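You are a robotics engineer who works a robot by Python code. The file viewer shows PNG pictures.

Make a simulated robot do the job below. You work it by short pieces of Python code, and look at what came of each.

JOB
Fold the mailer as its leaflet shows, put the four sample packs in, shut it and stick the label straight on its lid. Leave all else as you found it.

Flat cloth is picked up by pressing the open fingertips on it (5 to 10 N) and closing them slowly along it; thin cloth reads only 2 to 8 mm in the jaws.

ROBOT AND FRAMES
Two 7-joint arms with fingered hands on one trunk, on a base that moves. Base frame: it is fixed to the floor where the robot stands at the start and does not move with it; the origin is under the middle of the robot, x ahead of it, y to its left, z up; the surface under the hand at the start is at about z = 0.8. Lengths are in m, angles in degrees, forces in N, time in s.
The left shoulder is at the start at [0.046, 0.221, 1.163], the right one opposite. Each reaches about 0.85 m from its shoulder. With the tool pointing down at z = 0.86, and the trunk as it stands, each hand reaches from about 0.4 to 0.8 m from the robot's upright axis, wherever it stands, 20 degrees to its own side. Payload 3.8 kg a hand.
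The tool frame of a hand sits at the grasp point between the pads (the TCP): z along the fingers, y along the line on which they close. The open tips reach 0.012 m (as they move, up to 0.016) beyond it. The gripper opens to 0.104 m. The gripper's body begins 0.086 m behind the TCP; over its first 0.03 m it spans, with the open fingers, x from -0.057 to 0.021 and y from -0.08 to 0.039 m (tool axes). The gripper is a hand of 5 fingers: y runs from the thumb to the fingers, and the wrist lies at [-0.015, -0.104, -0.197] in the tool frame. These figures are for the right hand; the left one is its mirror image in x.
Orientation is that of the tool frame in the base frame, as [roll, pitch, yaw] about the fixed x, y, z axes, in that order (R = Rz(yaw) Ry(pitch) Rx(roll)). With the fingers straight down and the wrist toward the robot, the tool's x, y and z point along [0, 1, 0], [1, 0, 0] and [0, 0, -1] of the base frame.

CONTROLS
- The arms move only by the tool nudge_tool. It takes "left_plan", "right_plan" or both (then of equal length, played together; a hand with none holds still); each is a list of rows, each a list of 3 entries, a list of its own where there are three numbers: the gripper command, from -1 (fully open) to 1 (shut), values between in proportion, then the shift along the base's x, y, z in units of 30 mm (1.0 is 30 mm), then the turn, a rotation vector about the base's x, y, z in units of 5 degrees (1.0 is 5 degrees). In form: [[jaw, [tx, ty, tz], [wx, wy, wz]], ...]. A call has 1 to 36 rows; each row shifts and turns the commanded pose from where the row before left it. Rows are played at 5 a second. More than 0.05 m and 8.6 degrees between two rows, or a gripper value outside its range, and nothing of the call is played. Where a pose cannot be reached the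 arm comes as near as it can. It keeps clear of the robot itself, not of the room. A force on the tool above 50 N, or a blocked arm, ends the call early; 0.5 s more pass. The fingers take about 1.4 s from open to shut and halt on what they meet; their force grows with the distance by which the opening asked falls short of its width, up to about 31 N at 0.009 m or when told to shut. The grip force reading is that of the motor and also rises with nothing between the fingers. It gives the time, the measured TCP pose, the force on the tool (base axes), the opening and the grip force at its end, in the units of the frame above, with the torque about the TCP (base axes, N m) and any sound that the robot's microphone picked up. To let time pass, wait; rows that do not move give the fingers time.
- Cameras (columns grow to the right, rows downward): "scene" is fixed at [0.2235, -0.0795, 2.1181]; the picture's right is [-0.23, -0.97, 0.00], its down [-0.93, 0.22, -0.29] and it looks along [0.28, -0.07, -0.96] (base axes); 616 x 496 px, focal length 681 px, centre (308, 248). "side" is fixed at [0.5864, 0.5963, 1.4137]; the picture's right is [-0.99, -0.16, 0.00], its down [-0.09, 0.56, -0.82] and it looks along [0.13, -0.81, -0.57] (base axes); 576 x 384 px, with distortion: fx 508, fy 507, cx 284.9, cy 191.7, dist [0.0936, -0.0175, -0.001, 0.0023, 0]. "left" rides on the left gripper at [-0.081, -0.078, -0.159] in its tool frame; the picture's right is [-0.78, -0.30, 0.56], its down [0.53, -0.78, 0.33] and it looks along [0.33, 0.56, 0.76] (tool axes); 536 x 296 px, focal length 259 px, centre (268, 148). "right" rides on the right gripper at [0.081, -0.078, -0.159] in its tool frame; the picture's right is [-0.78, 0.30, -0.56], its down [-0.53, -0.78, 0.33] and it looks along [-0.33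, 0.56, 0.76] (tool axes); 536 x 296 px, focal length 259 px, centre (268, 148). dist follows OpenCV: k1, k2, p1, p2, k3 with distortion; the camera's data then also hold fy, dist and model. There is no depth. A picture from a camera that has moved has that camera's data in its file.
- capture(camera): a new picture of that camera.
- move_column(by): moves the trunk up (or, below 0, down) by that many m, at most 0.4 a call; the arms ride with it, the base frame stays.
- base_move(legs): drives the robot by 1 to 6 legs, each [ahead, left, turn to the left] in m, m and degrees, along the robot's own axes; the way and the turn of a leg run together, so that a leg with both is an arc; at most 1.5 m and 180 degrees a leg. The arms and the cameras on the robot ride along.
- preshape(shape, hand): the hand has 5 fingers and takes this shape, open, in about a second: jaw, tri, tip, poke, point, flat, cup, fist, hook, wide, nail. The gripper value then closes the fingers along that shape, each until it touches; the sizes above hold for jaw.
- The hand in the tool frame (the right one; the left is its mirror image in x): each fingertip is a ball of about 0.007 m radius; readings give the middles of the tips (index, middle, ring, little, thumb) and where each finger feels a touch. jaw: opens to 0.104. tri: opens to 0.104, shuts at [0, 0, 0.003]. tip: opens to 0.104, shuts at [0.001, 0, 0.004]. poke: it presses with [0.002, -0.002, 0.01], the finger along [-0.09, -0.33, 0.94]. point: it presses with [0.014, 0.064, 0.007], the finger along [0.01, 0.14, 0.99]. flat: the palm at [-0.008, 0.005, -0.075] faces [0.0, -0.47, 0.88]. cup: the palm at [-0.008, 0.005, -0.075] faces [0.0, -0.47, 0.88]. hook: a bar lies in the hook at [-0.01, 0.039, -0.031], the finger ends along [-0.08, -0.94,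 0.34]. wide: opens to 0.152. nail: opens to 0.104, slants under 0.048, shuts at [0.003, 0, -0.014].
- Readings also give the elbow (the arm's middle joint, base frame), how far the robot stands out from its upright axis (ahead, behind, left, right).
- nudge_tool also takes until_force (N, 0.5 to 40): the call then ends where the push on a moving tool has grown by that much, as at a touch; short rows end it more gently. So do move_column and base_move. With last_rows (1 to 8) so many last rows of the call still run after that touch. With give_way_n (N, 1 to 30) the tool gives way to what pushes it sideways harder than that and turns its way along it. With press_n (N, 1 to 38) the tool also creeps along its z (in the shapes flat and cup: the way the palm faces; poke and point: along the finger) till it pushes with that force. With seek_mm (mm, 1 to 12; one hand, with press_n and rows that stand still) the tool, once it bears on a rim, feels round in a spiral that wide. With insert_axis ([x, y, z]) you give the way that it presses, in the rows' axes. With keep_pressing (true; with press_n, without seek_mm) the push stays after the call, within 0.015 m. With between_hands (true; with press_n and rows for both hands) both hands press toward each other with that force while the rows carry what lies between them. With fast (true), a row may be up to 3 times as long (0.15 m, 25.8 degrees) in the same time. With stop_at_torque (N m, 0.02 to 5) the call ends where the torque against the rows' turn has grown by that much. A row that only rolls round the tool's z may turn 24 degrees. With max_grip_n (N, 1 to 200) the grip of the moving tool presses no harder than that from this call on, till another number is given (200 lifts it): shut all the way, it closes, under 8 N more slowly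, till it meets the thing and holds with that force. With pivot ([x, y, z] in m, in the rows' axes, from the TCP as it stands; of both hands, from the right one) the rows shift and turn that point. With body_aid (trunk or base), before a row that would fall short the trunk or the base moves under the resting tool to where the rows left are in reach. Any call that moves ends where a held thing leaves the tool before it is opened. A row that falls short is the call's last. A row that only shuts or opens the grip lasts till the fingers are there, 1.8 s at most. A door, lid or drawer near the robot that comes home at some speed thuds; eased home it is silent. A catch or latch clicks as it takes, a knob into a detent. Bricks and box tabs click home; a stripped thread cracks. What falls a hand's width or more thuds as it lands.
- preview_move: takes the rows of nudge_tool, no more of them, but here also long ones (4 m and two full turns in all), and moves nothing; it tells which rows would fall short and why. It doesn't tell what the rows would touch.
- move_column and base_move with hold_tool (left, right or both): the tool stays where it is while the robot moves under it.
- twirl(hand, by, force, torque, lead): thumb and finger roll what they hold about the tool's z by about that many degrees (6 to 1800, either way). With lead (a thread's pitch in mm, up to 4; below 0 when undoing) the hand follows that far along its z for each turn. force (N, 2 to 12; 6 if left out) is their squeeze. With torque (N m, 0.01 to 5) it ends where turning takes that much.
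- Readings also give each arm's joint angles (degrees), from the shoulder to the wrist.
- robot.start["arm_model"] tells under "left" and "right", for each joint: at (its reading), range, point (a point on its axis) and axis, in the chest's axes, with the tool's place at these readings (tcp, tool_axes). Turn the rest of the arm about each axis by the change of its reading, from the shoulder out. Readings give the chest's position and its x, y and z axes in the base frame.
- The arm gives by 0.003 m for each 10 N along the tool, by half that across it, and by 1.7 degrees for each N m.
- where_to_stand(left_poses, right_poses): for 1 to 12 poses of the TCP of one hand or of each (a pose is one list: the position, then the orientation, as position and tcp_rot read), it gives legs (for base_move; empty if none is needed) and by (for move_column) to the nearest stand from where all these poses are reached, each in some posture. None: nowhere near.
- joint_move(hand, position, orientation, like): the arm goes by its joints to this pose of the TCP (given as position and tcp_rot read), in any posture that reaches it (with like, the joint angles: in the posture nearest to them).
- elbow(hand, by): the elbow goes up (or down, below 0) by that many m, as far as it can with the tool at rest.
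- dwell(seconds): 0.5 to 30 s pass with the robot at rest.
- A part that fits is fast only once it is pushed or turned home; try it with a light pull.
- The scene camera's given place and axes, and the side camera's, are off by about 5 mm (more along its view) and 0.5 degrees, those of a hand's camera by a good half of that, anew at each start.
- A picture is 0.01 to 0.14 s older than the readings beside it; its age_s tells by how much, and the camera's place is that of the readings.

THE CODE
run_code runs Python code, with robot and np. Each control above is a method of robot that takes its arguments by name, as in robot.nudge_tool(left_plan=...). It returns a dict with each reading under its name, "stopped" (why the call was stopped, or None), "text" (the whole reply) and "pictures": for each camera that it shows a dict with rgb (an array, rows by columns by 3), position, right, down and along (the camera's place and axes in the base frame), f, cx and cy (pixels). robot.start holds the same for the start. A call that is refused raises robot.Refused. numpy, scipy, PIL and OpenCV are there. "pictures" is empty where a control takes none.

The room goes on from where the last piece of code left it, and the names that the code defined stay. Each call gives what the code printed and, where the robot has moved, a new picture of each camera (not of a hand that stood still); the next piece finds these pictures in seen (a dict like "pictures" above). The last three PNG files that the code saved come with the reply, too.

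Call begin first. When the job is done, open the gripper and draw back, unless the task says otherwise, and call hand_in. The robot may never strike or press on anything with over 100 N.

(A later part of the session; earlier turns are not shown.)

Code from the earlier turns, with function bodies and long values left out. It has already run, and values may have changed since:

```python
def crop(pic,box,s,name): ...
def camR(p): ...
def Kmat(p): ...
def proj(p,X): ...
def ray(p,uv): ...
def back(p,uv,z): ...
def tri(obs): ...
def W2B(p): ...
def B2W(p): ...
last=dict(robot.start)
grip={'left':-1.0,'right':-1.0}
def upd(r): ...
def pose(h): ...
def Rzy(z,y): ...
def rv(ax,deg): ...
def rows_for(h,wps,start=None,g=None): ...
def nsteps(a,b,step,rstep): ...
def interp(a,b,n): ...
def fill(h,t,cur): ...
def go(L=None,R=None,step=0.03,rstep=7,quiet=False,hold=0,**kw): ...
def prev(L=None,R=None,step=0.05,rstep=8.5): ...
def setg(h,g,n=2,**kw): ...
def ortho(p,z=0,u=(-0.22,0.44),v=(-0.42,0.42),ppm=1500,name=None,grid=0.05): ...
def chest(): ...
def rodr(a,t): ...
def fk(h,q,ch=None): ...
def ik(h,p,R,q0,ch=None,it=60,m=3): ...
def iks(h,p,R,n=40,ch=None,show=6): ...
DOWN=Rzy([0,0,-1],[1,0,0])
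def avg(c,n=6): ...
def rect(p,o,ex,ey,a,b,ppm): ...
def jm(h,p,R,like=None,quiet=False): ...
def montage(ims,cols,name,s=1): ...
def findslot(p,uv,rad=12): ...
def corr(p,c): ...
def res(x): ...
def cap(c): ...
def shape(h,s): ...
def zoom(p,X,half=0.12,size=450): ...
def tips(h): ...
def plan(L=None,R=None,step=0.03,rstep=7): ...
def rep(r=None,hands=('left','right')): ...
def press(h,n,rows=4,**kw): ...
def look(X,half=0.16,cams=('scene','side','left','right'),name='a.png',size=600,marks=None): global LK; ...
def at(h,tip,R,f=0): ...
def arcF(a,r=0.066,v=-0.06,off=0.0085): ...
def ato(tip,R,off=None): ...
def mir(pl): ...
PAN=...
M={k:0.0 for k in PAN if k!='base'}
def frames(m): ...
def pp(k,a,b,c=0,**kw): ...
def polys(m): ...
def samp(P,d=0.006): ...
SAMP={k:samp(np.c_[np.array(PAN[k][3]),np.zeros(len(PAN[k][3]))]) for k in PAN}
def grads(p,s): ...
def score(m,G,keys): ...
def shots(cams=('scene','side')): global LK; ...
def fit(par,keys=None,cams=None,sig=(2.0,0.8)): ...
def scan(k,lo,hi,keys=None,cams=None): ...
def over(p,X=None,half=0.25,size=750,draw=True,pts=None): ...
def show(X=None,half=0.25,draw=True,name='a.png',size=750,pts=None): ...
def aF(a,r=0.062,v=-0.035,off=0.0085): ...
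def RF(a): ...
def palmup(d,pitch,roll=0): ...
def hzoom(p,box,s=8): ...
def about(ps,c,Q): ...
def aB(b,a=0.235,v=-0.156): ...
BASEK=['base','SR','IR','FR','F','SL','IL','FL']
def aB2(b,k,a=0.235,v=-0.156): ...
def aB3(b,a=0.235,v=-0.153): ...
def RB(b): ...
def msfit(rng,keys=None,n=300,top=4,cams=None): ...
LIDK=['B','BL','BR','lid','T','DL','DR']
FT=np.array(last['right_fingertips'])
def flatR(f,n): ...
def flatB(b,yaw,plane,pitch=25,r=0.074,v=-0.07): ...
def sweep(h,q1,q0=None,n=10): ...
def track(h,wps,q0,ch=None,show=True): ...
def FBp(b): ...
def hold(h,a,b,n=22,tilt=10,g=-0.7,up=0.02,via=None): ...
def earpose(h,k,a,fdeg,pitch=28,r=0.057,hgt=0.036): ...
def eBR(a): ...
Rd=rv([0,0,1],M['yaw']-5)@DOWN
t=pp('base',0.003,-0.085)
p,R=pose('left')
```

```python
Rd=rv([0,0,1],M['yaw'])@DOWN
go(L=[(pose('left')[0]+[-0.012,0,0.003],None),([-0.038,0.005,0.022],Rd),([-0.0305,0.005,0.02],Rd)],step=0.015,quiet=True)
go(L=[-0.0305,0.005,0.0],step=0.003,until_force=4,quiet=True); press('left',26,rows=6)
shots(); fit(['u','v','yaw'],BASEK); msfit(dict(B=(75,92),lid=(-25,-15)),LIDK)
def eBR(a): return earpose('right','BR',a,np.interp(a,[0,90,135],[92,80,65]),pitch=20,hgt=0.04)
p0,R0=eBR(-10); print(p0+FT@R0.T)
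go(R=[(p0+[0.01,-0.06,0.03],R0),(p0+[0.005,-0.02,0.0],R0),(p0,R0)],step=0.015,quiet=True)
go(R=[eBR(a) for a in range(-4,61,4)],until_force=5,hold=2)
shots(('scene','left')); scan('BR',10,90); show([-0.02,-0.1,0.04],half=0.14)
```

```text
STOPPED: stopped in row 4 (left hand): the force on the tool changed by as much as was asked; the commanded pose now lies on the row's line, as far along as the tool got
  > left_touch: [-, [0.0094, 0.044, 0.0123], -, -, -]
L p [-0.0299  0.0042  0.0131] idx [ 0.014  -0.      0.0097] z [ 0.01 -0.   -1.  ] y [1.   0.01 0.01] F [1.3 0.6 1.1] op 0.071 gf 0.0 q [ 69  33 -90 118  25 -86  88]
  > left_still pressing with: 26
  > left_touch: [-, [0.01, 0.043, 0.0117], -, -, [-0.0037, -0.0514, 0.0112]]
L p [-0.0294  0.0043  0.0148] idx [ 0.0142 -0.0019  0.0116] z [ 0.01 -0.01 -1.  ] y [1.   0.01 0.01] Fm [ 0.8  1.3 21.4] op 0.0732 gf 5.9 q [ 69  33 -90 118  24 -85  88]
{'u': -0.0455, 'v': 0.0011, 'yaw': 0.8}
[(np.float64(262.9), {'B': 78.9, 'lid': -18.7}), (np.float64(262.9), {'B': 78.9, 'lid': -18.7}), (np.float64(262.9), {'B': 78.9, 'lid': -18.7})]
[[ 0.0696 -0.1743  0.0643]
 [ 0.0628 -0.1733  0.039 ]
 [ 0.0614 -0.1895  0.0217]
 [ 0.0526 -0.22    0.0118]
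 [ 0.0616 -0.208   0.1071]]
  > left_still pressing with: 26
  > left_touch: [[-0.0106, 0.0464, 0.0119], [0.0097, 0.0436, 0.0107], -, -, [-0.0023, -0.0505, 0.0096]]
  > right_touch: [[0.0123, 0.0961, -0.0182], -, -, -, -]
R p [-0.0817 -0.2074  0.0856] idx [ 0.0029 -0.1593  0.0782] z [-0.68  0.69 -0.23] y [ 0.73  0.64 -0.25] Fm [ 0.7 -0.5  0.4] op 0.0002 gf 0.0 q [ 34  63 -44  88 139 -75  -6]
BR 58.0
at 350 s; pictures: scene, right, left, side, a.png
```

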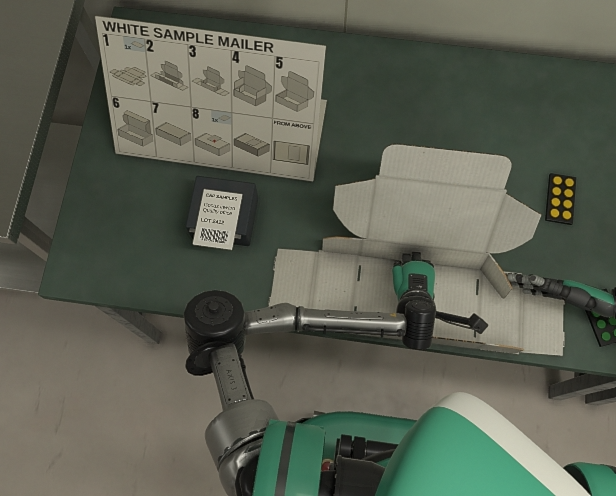

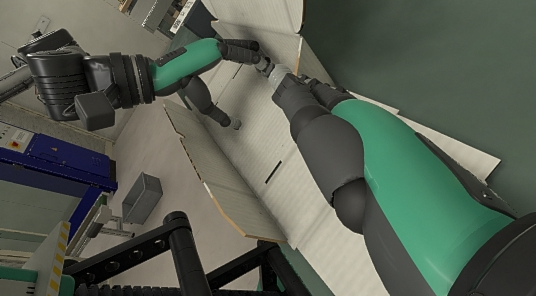

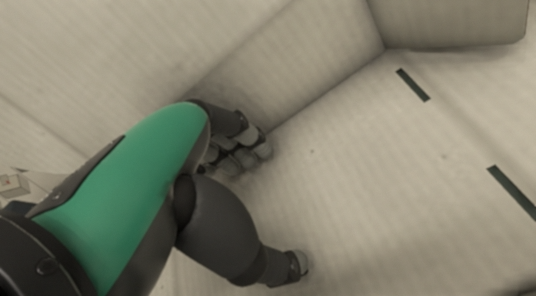

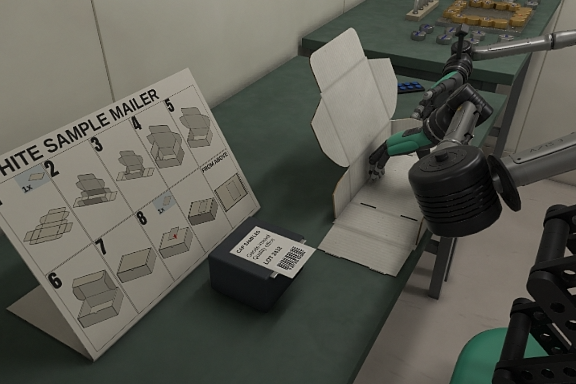

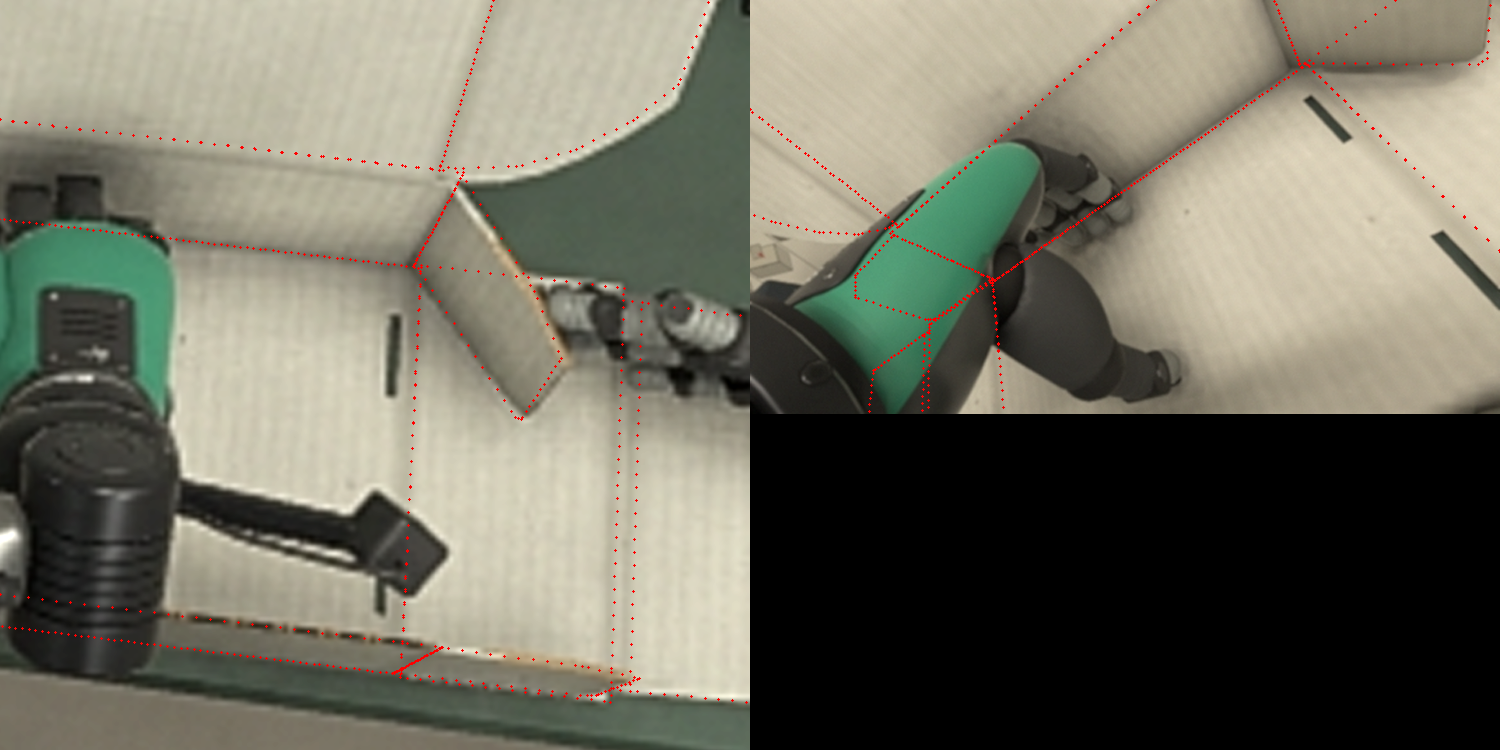

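```python
M['B']=82.0
go(R=[eBR(a) for a in range(64,129,4)],until_force=6,hold=2)
shots(('scene','left')); scan('BR',100,150); show([-0.02,-0.1,0.04],half=0.14,name='b.png')
go(R=[eBR(a) for a in range(122,67,-6)],hold=2)
shots(('scene','left')); scan('BR',70,110); show([-0.02,-0.1,0.04],half=0.14)
```

```text
> left_still pressing with: 26
  > left_touch: [[-0.0091, 0.0457, 0.0103], [0.0099, 0.0425, 0.0106], -, -, [-0.0033, -0.0509, 0.0096]]
  > right_touch: [-, [-0.006, 0.1146, -0.0175], -, -, -]
R p [-0.1003 -0.1179  0.0813] idx [-0.0017 -0.0969  0.0729] z [-0.46  0.86 -0.23] y [ 0.88  0.41 -0.25] Fm [-0.5 -0.9  0.2] op 0.0002 gf 0.0 q [ 23  70 -46 112 140 -40   0]
BR 137.0
  > left_still pressing with: 26
  > left_touch: [[-0.0103, 0.0463, 0.0112], [0.0094, 0.0427, 0.0111], -, -, [-0.0036, -0.0504, 0.0103]]
R p [-0.0903 -0.1958  0.084 ] idx [-0.001  -0.1494  0.0742] z [-0.68  0.7  -0.22] y [ 0.74  0.62 -0.26] Fm [-0.3  0.  -0. ] op 0.0002 gf 0.0 q [ 32  64 -44  92 139 -72  -5]
BR 90.0
at 357 s; pictures: scene, right, side, b.png, a.png
```

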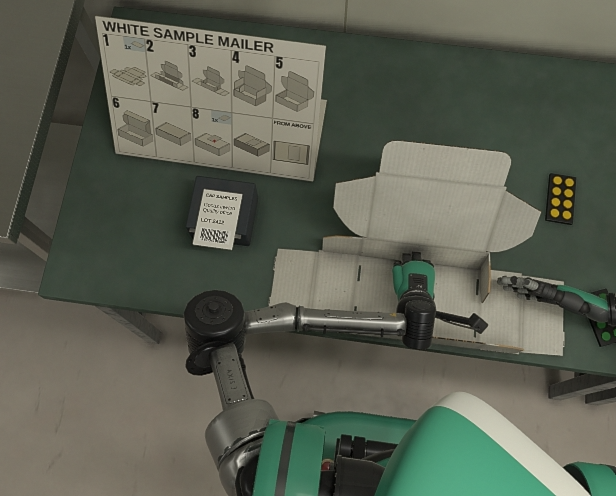

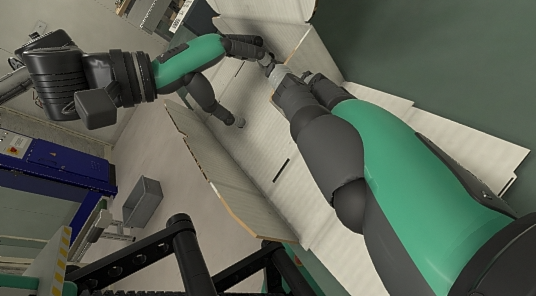

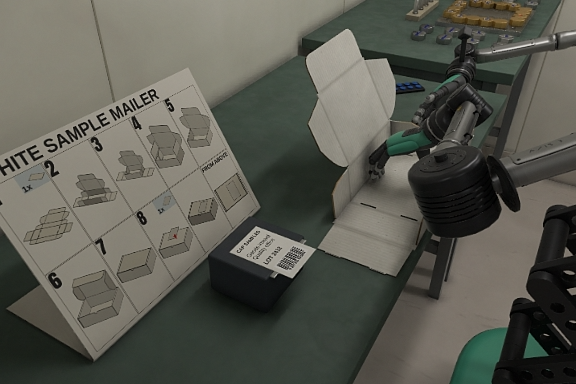

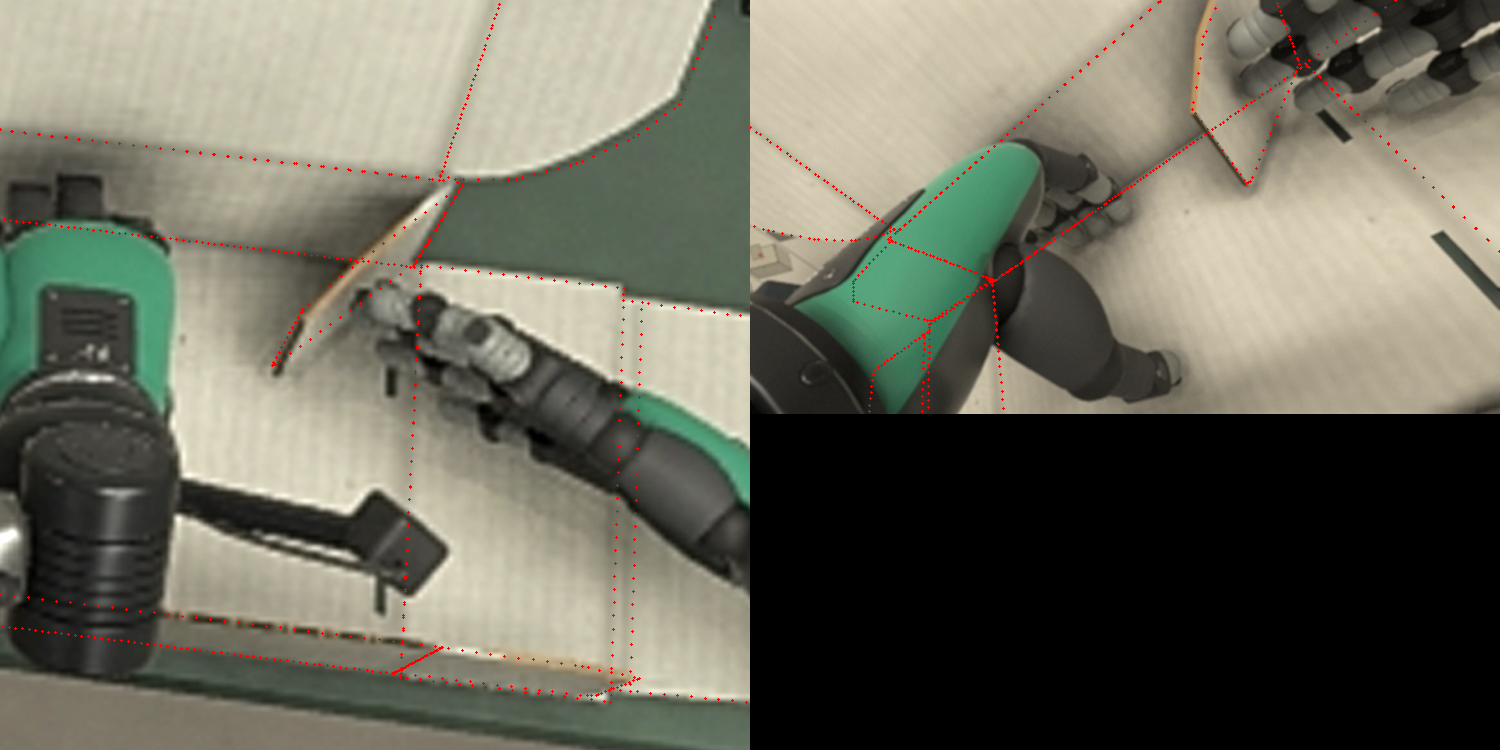

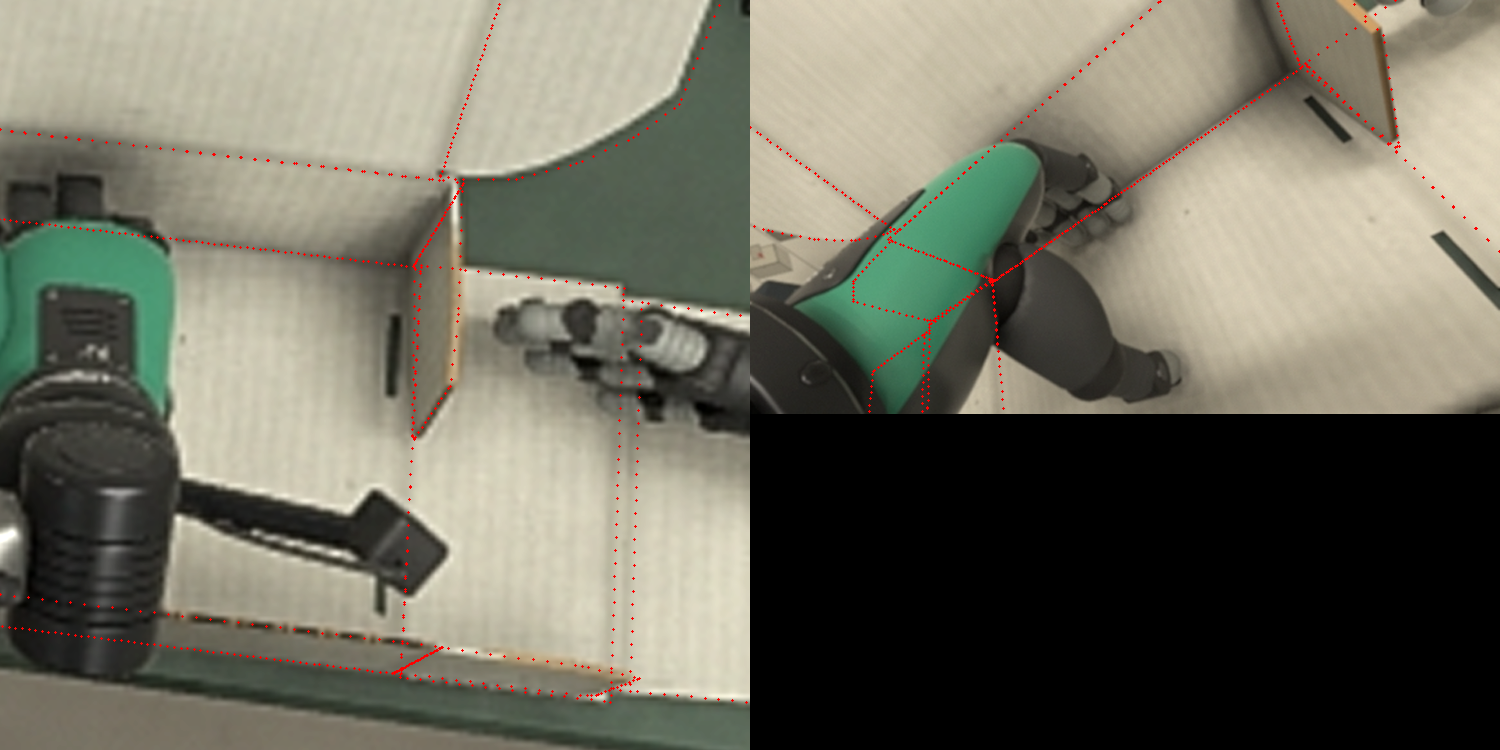

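```python
go(R=[eBR(a) for a in range(78,133,6)]+[eBR(a) for a in range(126,67,-8)],hold=2,quiet=True)
shots(('scene','left')); scan('BR',70,110)
go(R=pose('right')[0]+[0,-0.09,0.05],quiet=True)
go(L=[pose('left')[0]+[-0.004,0,0.006],pose('left')[0]+[-0.028,0,0.006]],step=0.01,quiet=True)
print(tips('left'),pp('base',-0.08,0))
shots(('scene','side','left','right')); fit(['u','v','yaw'],BASEK); fit(['B','lid'],LIDK); scan('F',70,100,['F','FL','FR']); show([-0.06,0,0.04],half=0.2)
```

```text
BR 93.0
STOPPED: stopped in row 3 (left hand): the held thing left the tool; the commanded pose is now the measured one
  > left_touch: [-, [0.0097, 0.0429, 0.0125], -, -, -]
L p [-0.0329  0.0055  0.0149] idx [0.0093 0.0004 0.0116] z [ 0.01 -0.   -1.  ] y [1.   0.01 0.01] F [ 0.5 -0.4  0. ] op 0.0718 gf 0.1 q [ 68  33 -89 119  24 -87  88]
[[ 0.0093  0.0004  0.0116]
 [ 0.0099  0.0171  0.0109]
 [ 0.0114  0.0346  0.0155]
 [ 0.0111  0.0489  0.0287]
 [-0.0777  0.0059  0.0111]] [-0.1255 -0.      0.003 ]
{'u': -0.045, 'v': 0.0012, 'yaw': 0.9}
{'B': 79.4, 'lid': -18.9}
F 88.0
at 363 s; pictures: scene, right, side, a.png
```

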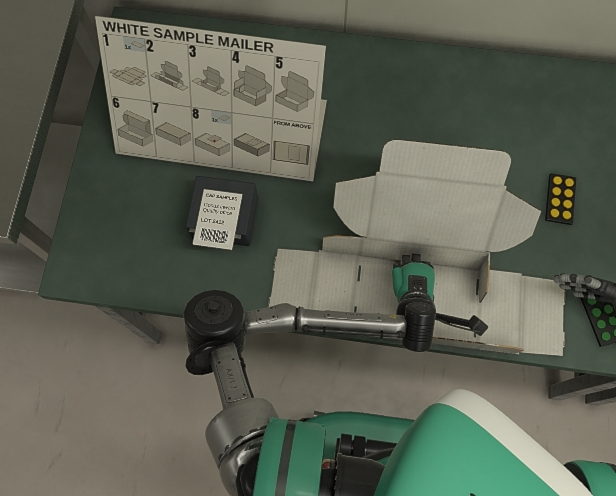

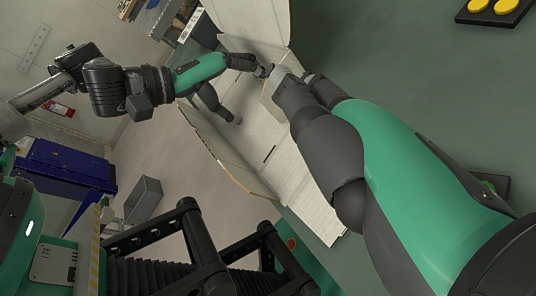

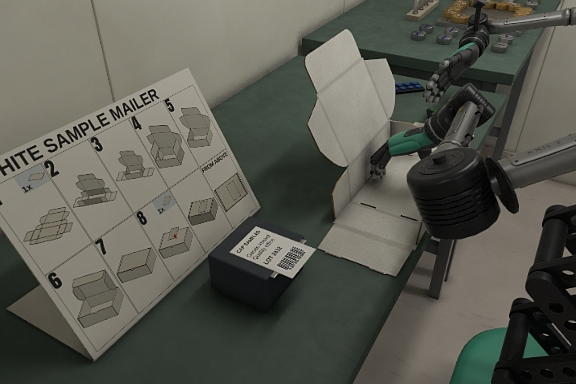

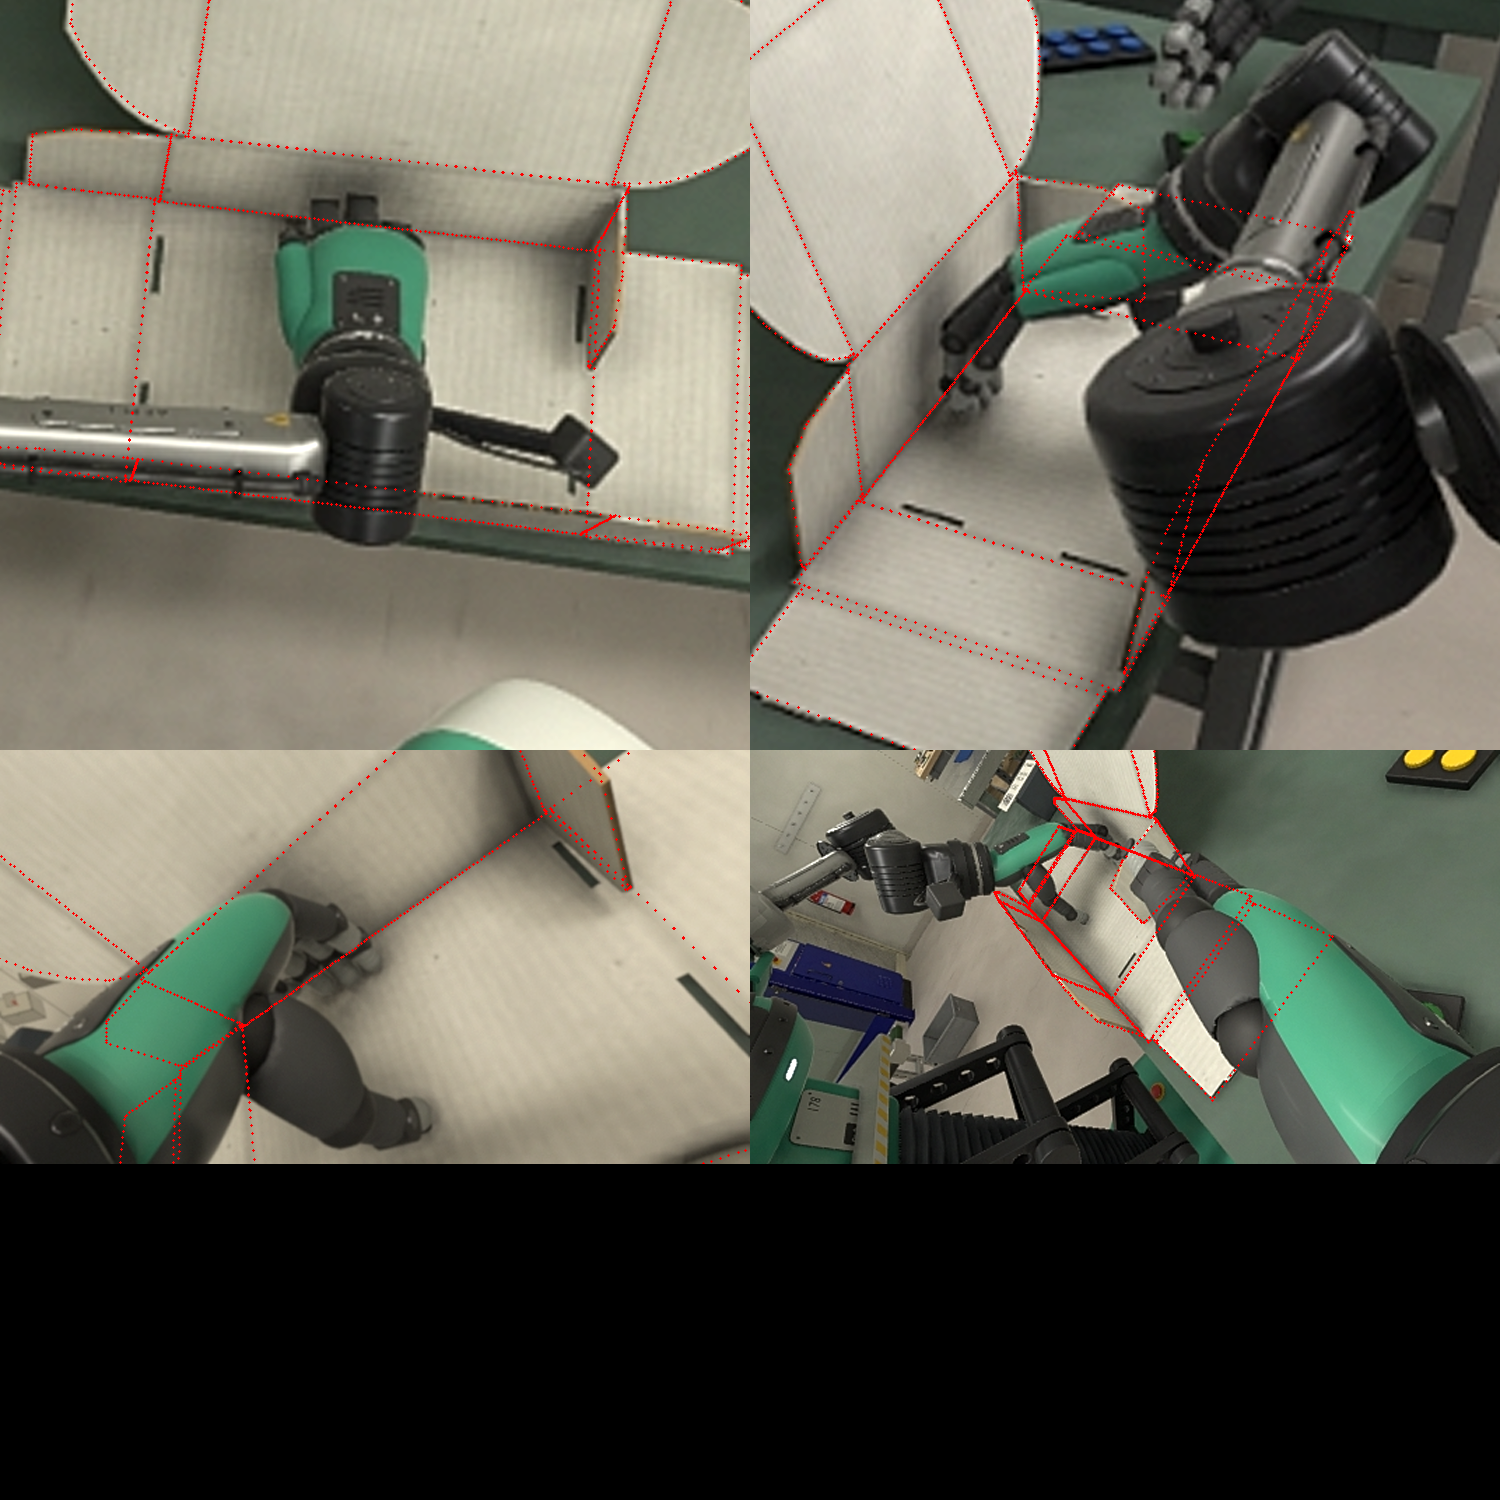

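```python
go(L=[pose('left')[0]+[-0.003,0,0.005],pose('left')[0]+[-0.032,0.012,0.005]],step=0.006,hold=2)
print(tips('left'),pp('base',-0.08,0))
shots(('scene','side','left','right')); fit(['u','v','yaw'],BASEK); msfit(dict(B=(78,95),lid=(-25,-15)),LIDK); scan('F',70,100,['F','FL','FR']); show([-0.06,0,0.04],half=0.2)
```

```text
L p [-0.0646  0.0177  0.0207] idx [-0.0223  0.0126  0.0174] z [ 0.01 -0.01 -1.  ] y [1.   0.01 0.01] Fm [-0.1  0.   0.2] op 0.0719 gf 0.0 q [ 67  37 -90 126  22 -90  90]
[[-0.0223  0.0126  0.0174]
 [-0.0197  0.0294  0.0172]
 [-0.0203  0.0467  0.0213]
 [-0.0205  0.0611  0.0344]
 [-0.1093  0.0181  0.0169]] [-0.125 -0.     0.003]
{'u': -0.0456, 'v': 0.0009, 'yaw': 0.8}
[(np.float64(390.8), {'B': 78.8, 'lid': -18.3}), (np.float64(390.8), {'B': 78.8, 'lid': -18.3}), (np.float64(390.8), {'B': 78.8, 'lid': -18.3})]
F 88.0
at 365 s; pictures: scene, left, side, a.png
```

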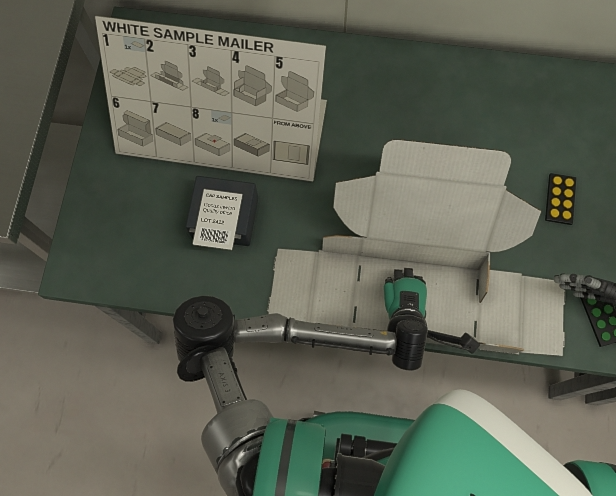

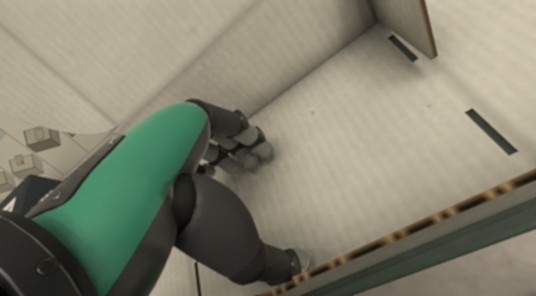

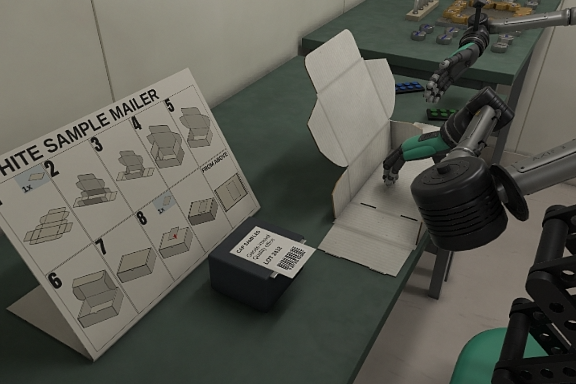

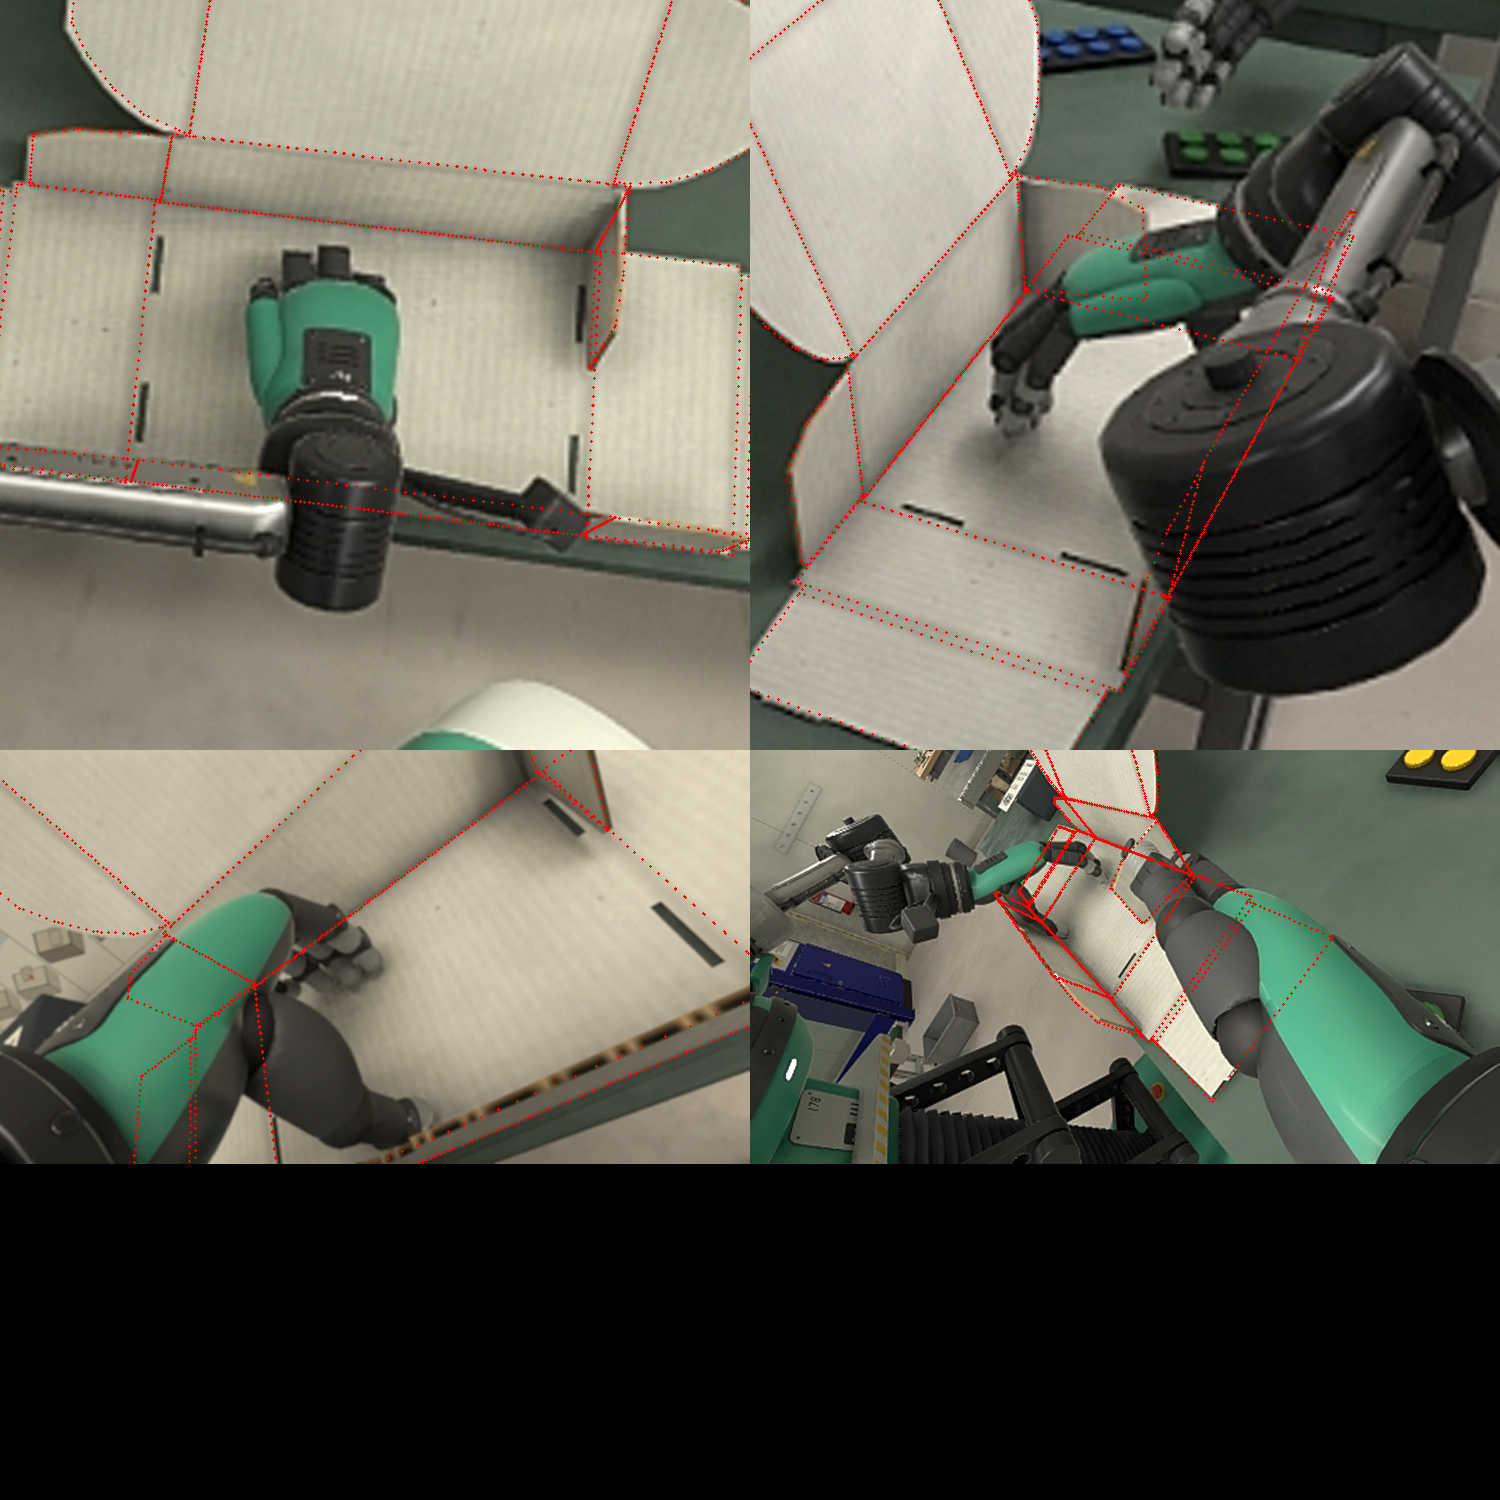

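```python
go(L=pose('left')[0]+[-0.005,0.0,0.0],step=0.002,quiet=True)
go(L=pose('left')[0]+[0,0,-0.012],step=0.003,until_force=4,quiet=True); press('left',24,rows=6)
shots(('scene','side','left','right')); fit(['u','v','yaw'],BASEK); scan('F',70,100,['F','FL','FR'])
def eFR(a): return earpose('right','FR',a,np.interp(a,[0,45,90,135],[45,62,85,100]),pitch=20,hgt=0.04)
p0,R0=eFR(-14); print(p0+FT@R0.T)
path=[(pose('right')[0]+[-0.06,-0.02,0.06],None),(p0+[-0.02,-0.05,0.07],R0),(p0+[-0.01,-0.01,0.0],R0),(p0,R0)]
prev(R=path+[eFR(a) for a in range(0,131,10)])
track('right',[fill('right',w,pose('right')) for w in path]+[eFR(a) for a in range(0,131,30)],last['right_joint angles'])
```

```text
STOPPED: stopped in row 4 (left hand): the force on the tool changed by as much as was asked; the commanded pose now lies on the row's line, as far along as the tool got
  > left_touch: [-, -, -, -, [-0.0026, -0.0499, 0.0107]]
L p [-0.0703  0.0168  0.0159] idx [-0.0281  0.0117  0.0126] z [ 0.01 -0.01 -1.  ] y [1.   0.01 0.01] F [0.1 1.4 2.2] op 0.075 gf 0.0 q [ 67  37 -91 127  21 -90  91]
  > left_still pressing with: 24
  > left_touch: [-, [0.0115, 0.0432, 0.0125], -, -, [-0.0031, -0.0511, 0.0103]]
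L p [-0.0699  0.0166  0.0148] idx [-0.0254  0.0102  0.0117] z [ 0.01 -0.01 -1.  ] y [1.   0.01 0.01] Fm [ 0.   1.7 20.4] op 0.0733 gf 0.1 q [ 66  37 -91 126  21 -89  91]
{'u': -0.0416, 'v': 0.0068, 'yaw': -0.6}
F 79.0
[[-0.158  -0.1701  0.061 ]
 [-0.1618 -0.1644  0.0358]
 [-0.1748 -0.1741  0.0184]
 [-0.2035 -0.1877  0.0085]
 [-0.1886 -0.1864  0.1039]]
right hand would fall short: row 7, 18 (row 7: joint 4 at its end (1 is at the shoulder); short by 0.015 m and 3.0 degrees; another posture of the arm reaches the last pose; with body_aid the robot looks for a place from which the rows are in reach)
right fingertips at the last pose, as now bent (base frame): [[0.408, -0.416, 0.876], [0.41, -0.414, 0.852], [0.404, -0.43, 0.834], [0.392, -0.458, 0.822], [0.391, -0.445, 0.918]]
[ 53  94 -66 101 161 -81 -14] err 0.0002 el [-0.4  -0.53  0.36]
[  84  135 -130  141  159  -42  -31] err 0.0217 el [-0.61 -0.46  0.38]
[  89  123 -144  141  161  -25  -40] err 0.0126 el [-0.56 -0.49  0.36]
[  91  120 -144  141  161  -23  -38] err 0.0169 el [-0.55 -0.5   0.35]
[  93  119 -144  141  161  -22  -36] err 0.0120 el [-0.55 -0.5   0.35]
[ 101  108 -142  131  161  -32  -29] err 0.0000 el [-0.49 -0.52  0.33]
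[ 111   94 -144  121  161  -42  -23] err 0.0046 el [-0.42 -0.53  0.34]
[ 63  79 -90 108 156 -57 -19] err 0.0000 el [-0.35 -0.52  0.31]
[ 63  70 -86 102 151 -65 -15] err 0.0000 el [-0.31 -0.5   0.29]
worst margin -21.7
at 369 s; pictures: scene, left, side
```

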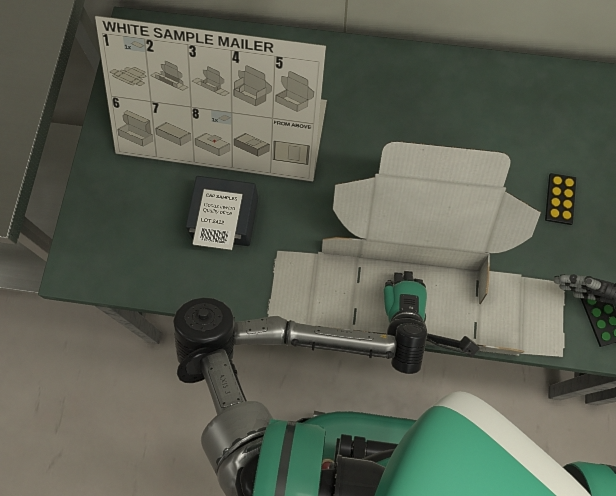

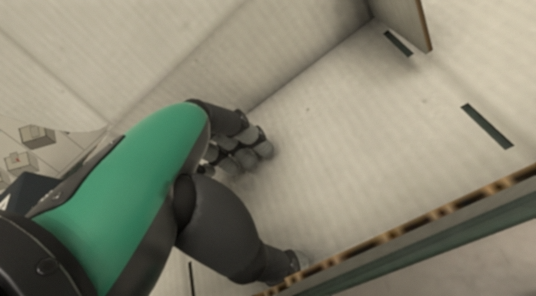

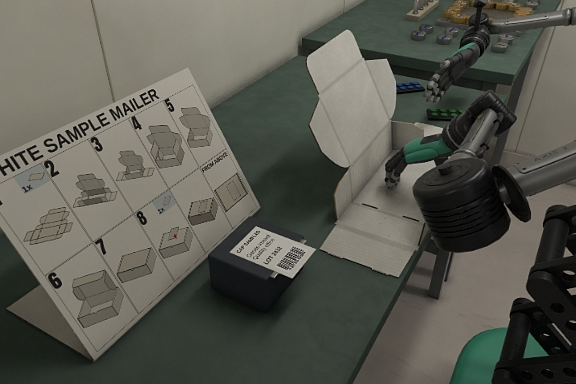

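```python
BK2=['base','SR','IR','SL','IL','sL','sR']
M.update(u=-0.046,v=0.001,yaw=0.8); fit(['u','v','yaw'],BK2); scan('F',70,100,['F','FL','FR'])
def eFR(a): return earpose('right','FR',a,np.interp(a,[0,45,90,135],[68,75,88,100]),pitch=20,hgt=0.042)
p0,R0=eFR(-14); print(p0+FT@R0.T)
path=[(pose('right')[0]+[-0.04,-0.02,0.03],None),(p0+[-0.0,-0.09,0.06],R0),(p0+[-0.008,-0.03,0.0],R0),(p0,R0)]
prev(R=path+[eFR(a) for a in range(0,131,10)])
show([-0.06,0,0.04],half=0.2)
```

```text
{'u': -0.0416, 'v': 0.0066, 'yaw': -0.5}
F 80.0
[[-0.1566 -0.1682  0.0635]
 [-0.1624 -0.1645  0.0382]
 [-0.1706 -0.1785  0.0209]
 [-0.1916 -0.2023  0.011 ]
 [-0.1783 -0.1952  0.1064]]
every row is in reach
right fingertips at the last pose, as now bent (base frame): [[0.408, -0.416, 0.877], [0.41, -0.414, 0.854], [0.404, -0.43, 0.836], [0.392, -0.458, 0.823], [0.391, -0.445, 0.92]]
at 369 s; pictures: scene, side, a.png
```

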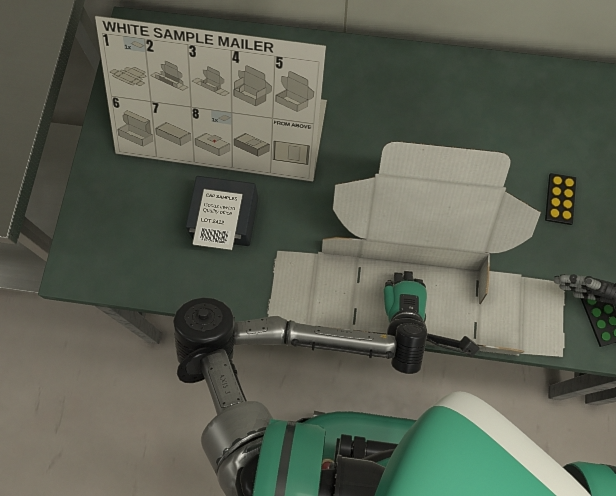

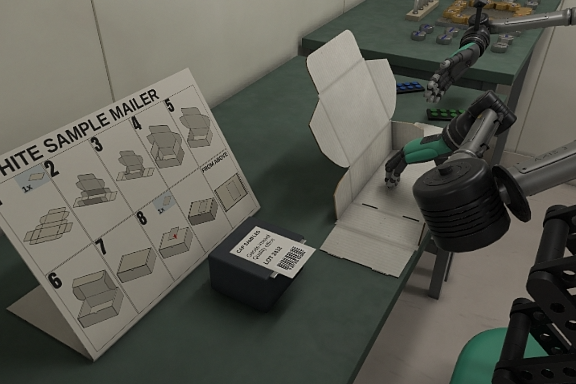

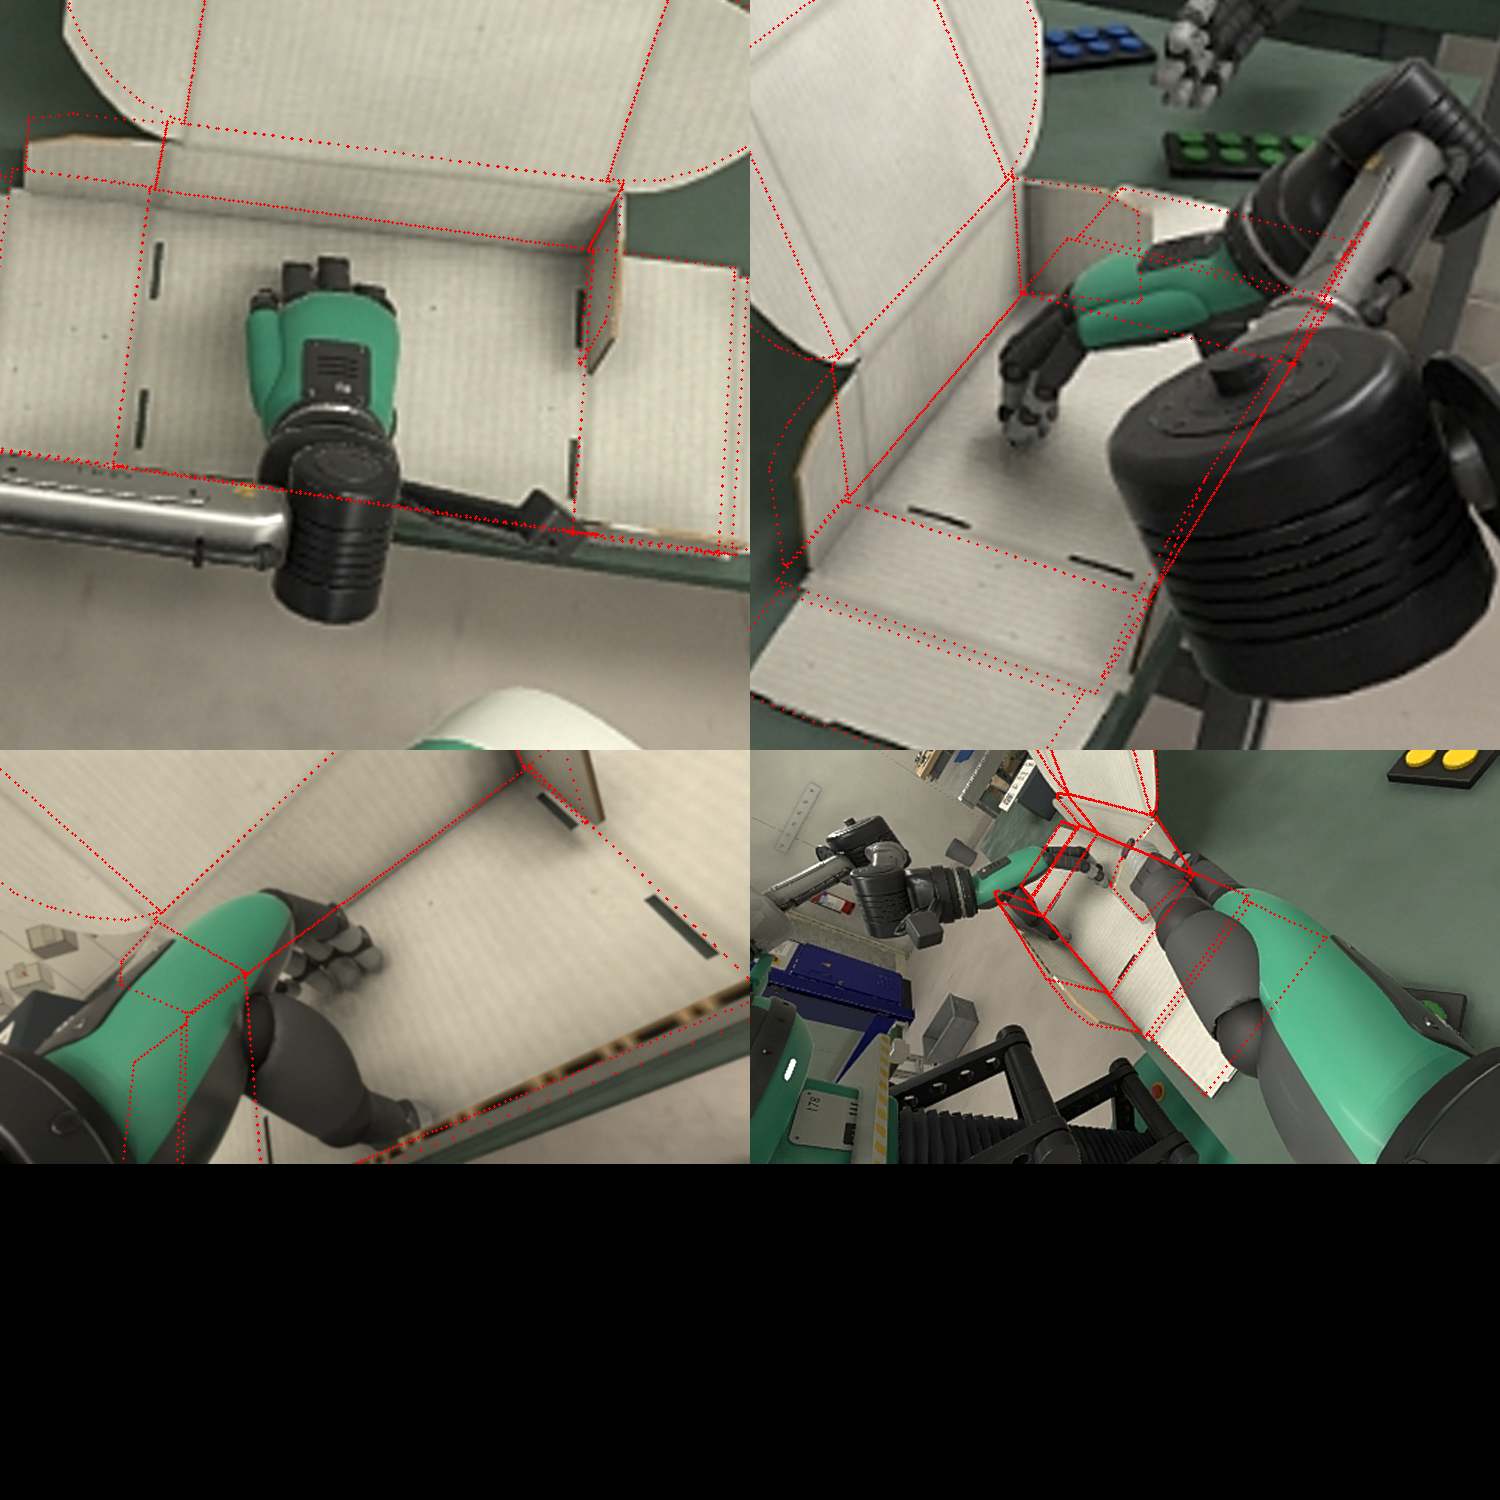

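```python
for i,(su,sv) in enumerate([(1,1),(1,-1),(-1,1),(-1,-1)]):
    k='k%d'%i; PAN[k]=('base',(0,0),(1,0,0),[(su*0.025,sv*0.1155),(su*0.059,sv*0.1155),(su*0.059,sv*0.1195),(su*0.025,sv*0.1195)]); M[k]=0.0
    SAMP[k]=samp(np.c_[np.array(PAN[k][3]),np.zeros(4)],0.003)
BK2=['base','SR','IR','SL','IL','k0','k1','k2','k3']
def loc(keys=None,d=0.012,a=3):
    msfit(dict(u=(M['u']-d,M['u']+d),v=(M['v']-d,M['v']+d),yaw=(M['yaw']-a,M['yaw']+a)),keys or BK2,top=6)
M.update(u=-0.047,v=0.001,yaw=0.8); loc(); scan('F',70,100,['F','FL','FR'],cams=['left','right','side']); show([-0.06,0,0.04],half=0.2)
```

```text
[(np.float64(361.1), {'u': -0.0487, 'v': 0.004, 'yaw': 1.1}), (np.float64(361.1), {'u': -0.0487, 'v': 0.0041, 'yaw': 1.1}), (np.float64(361.1), {'u': -0.0487, 'v': 0.004, 'yaw': 1.1})]
F 86.0
at 369 s; pictures: a.png
```

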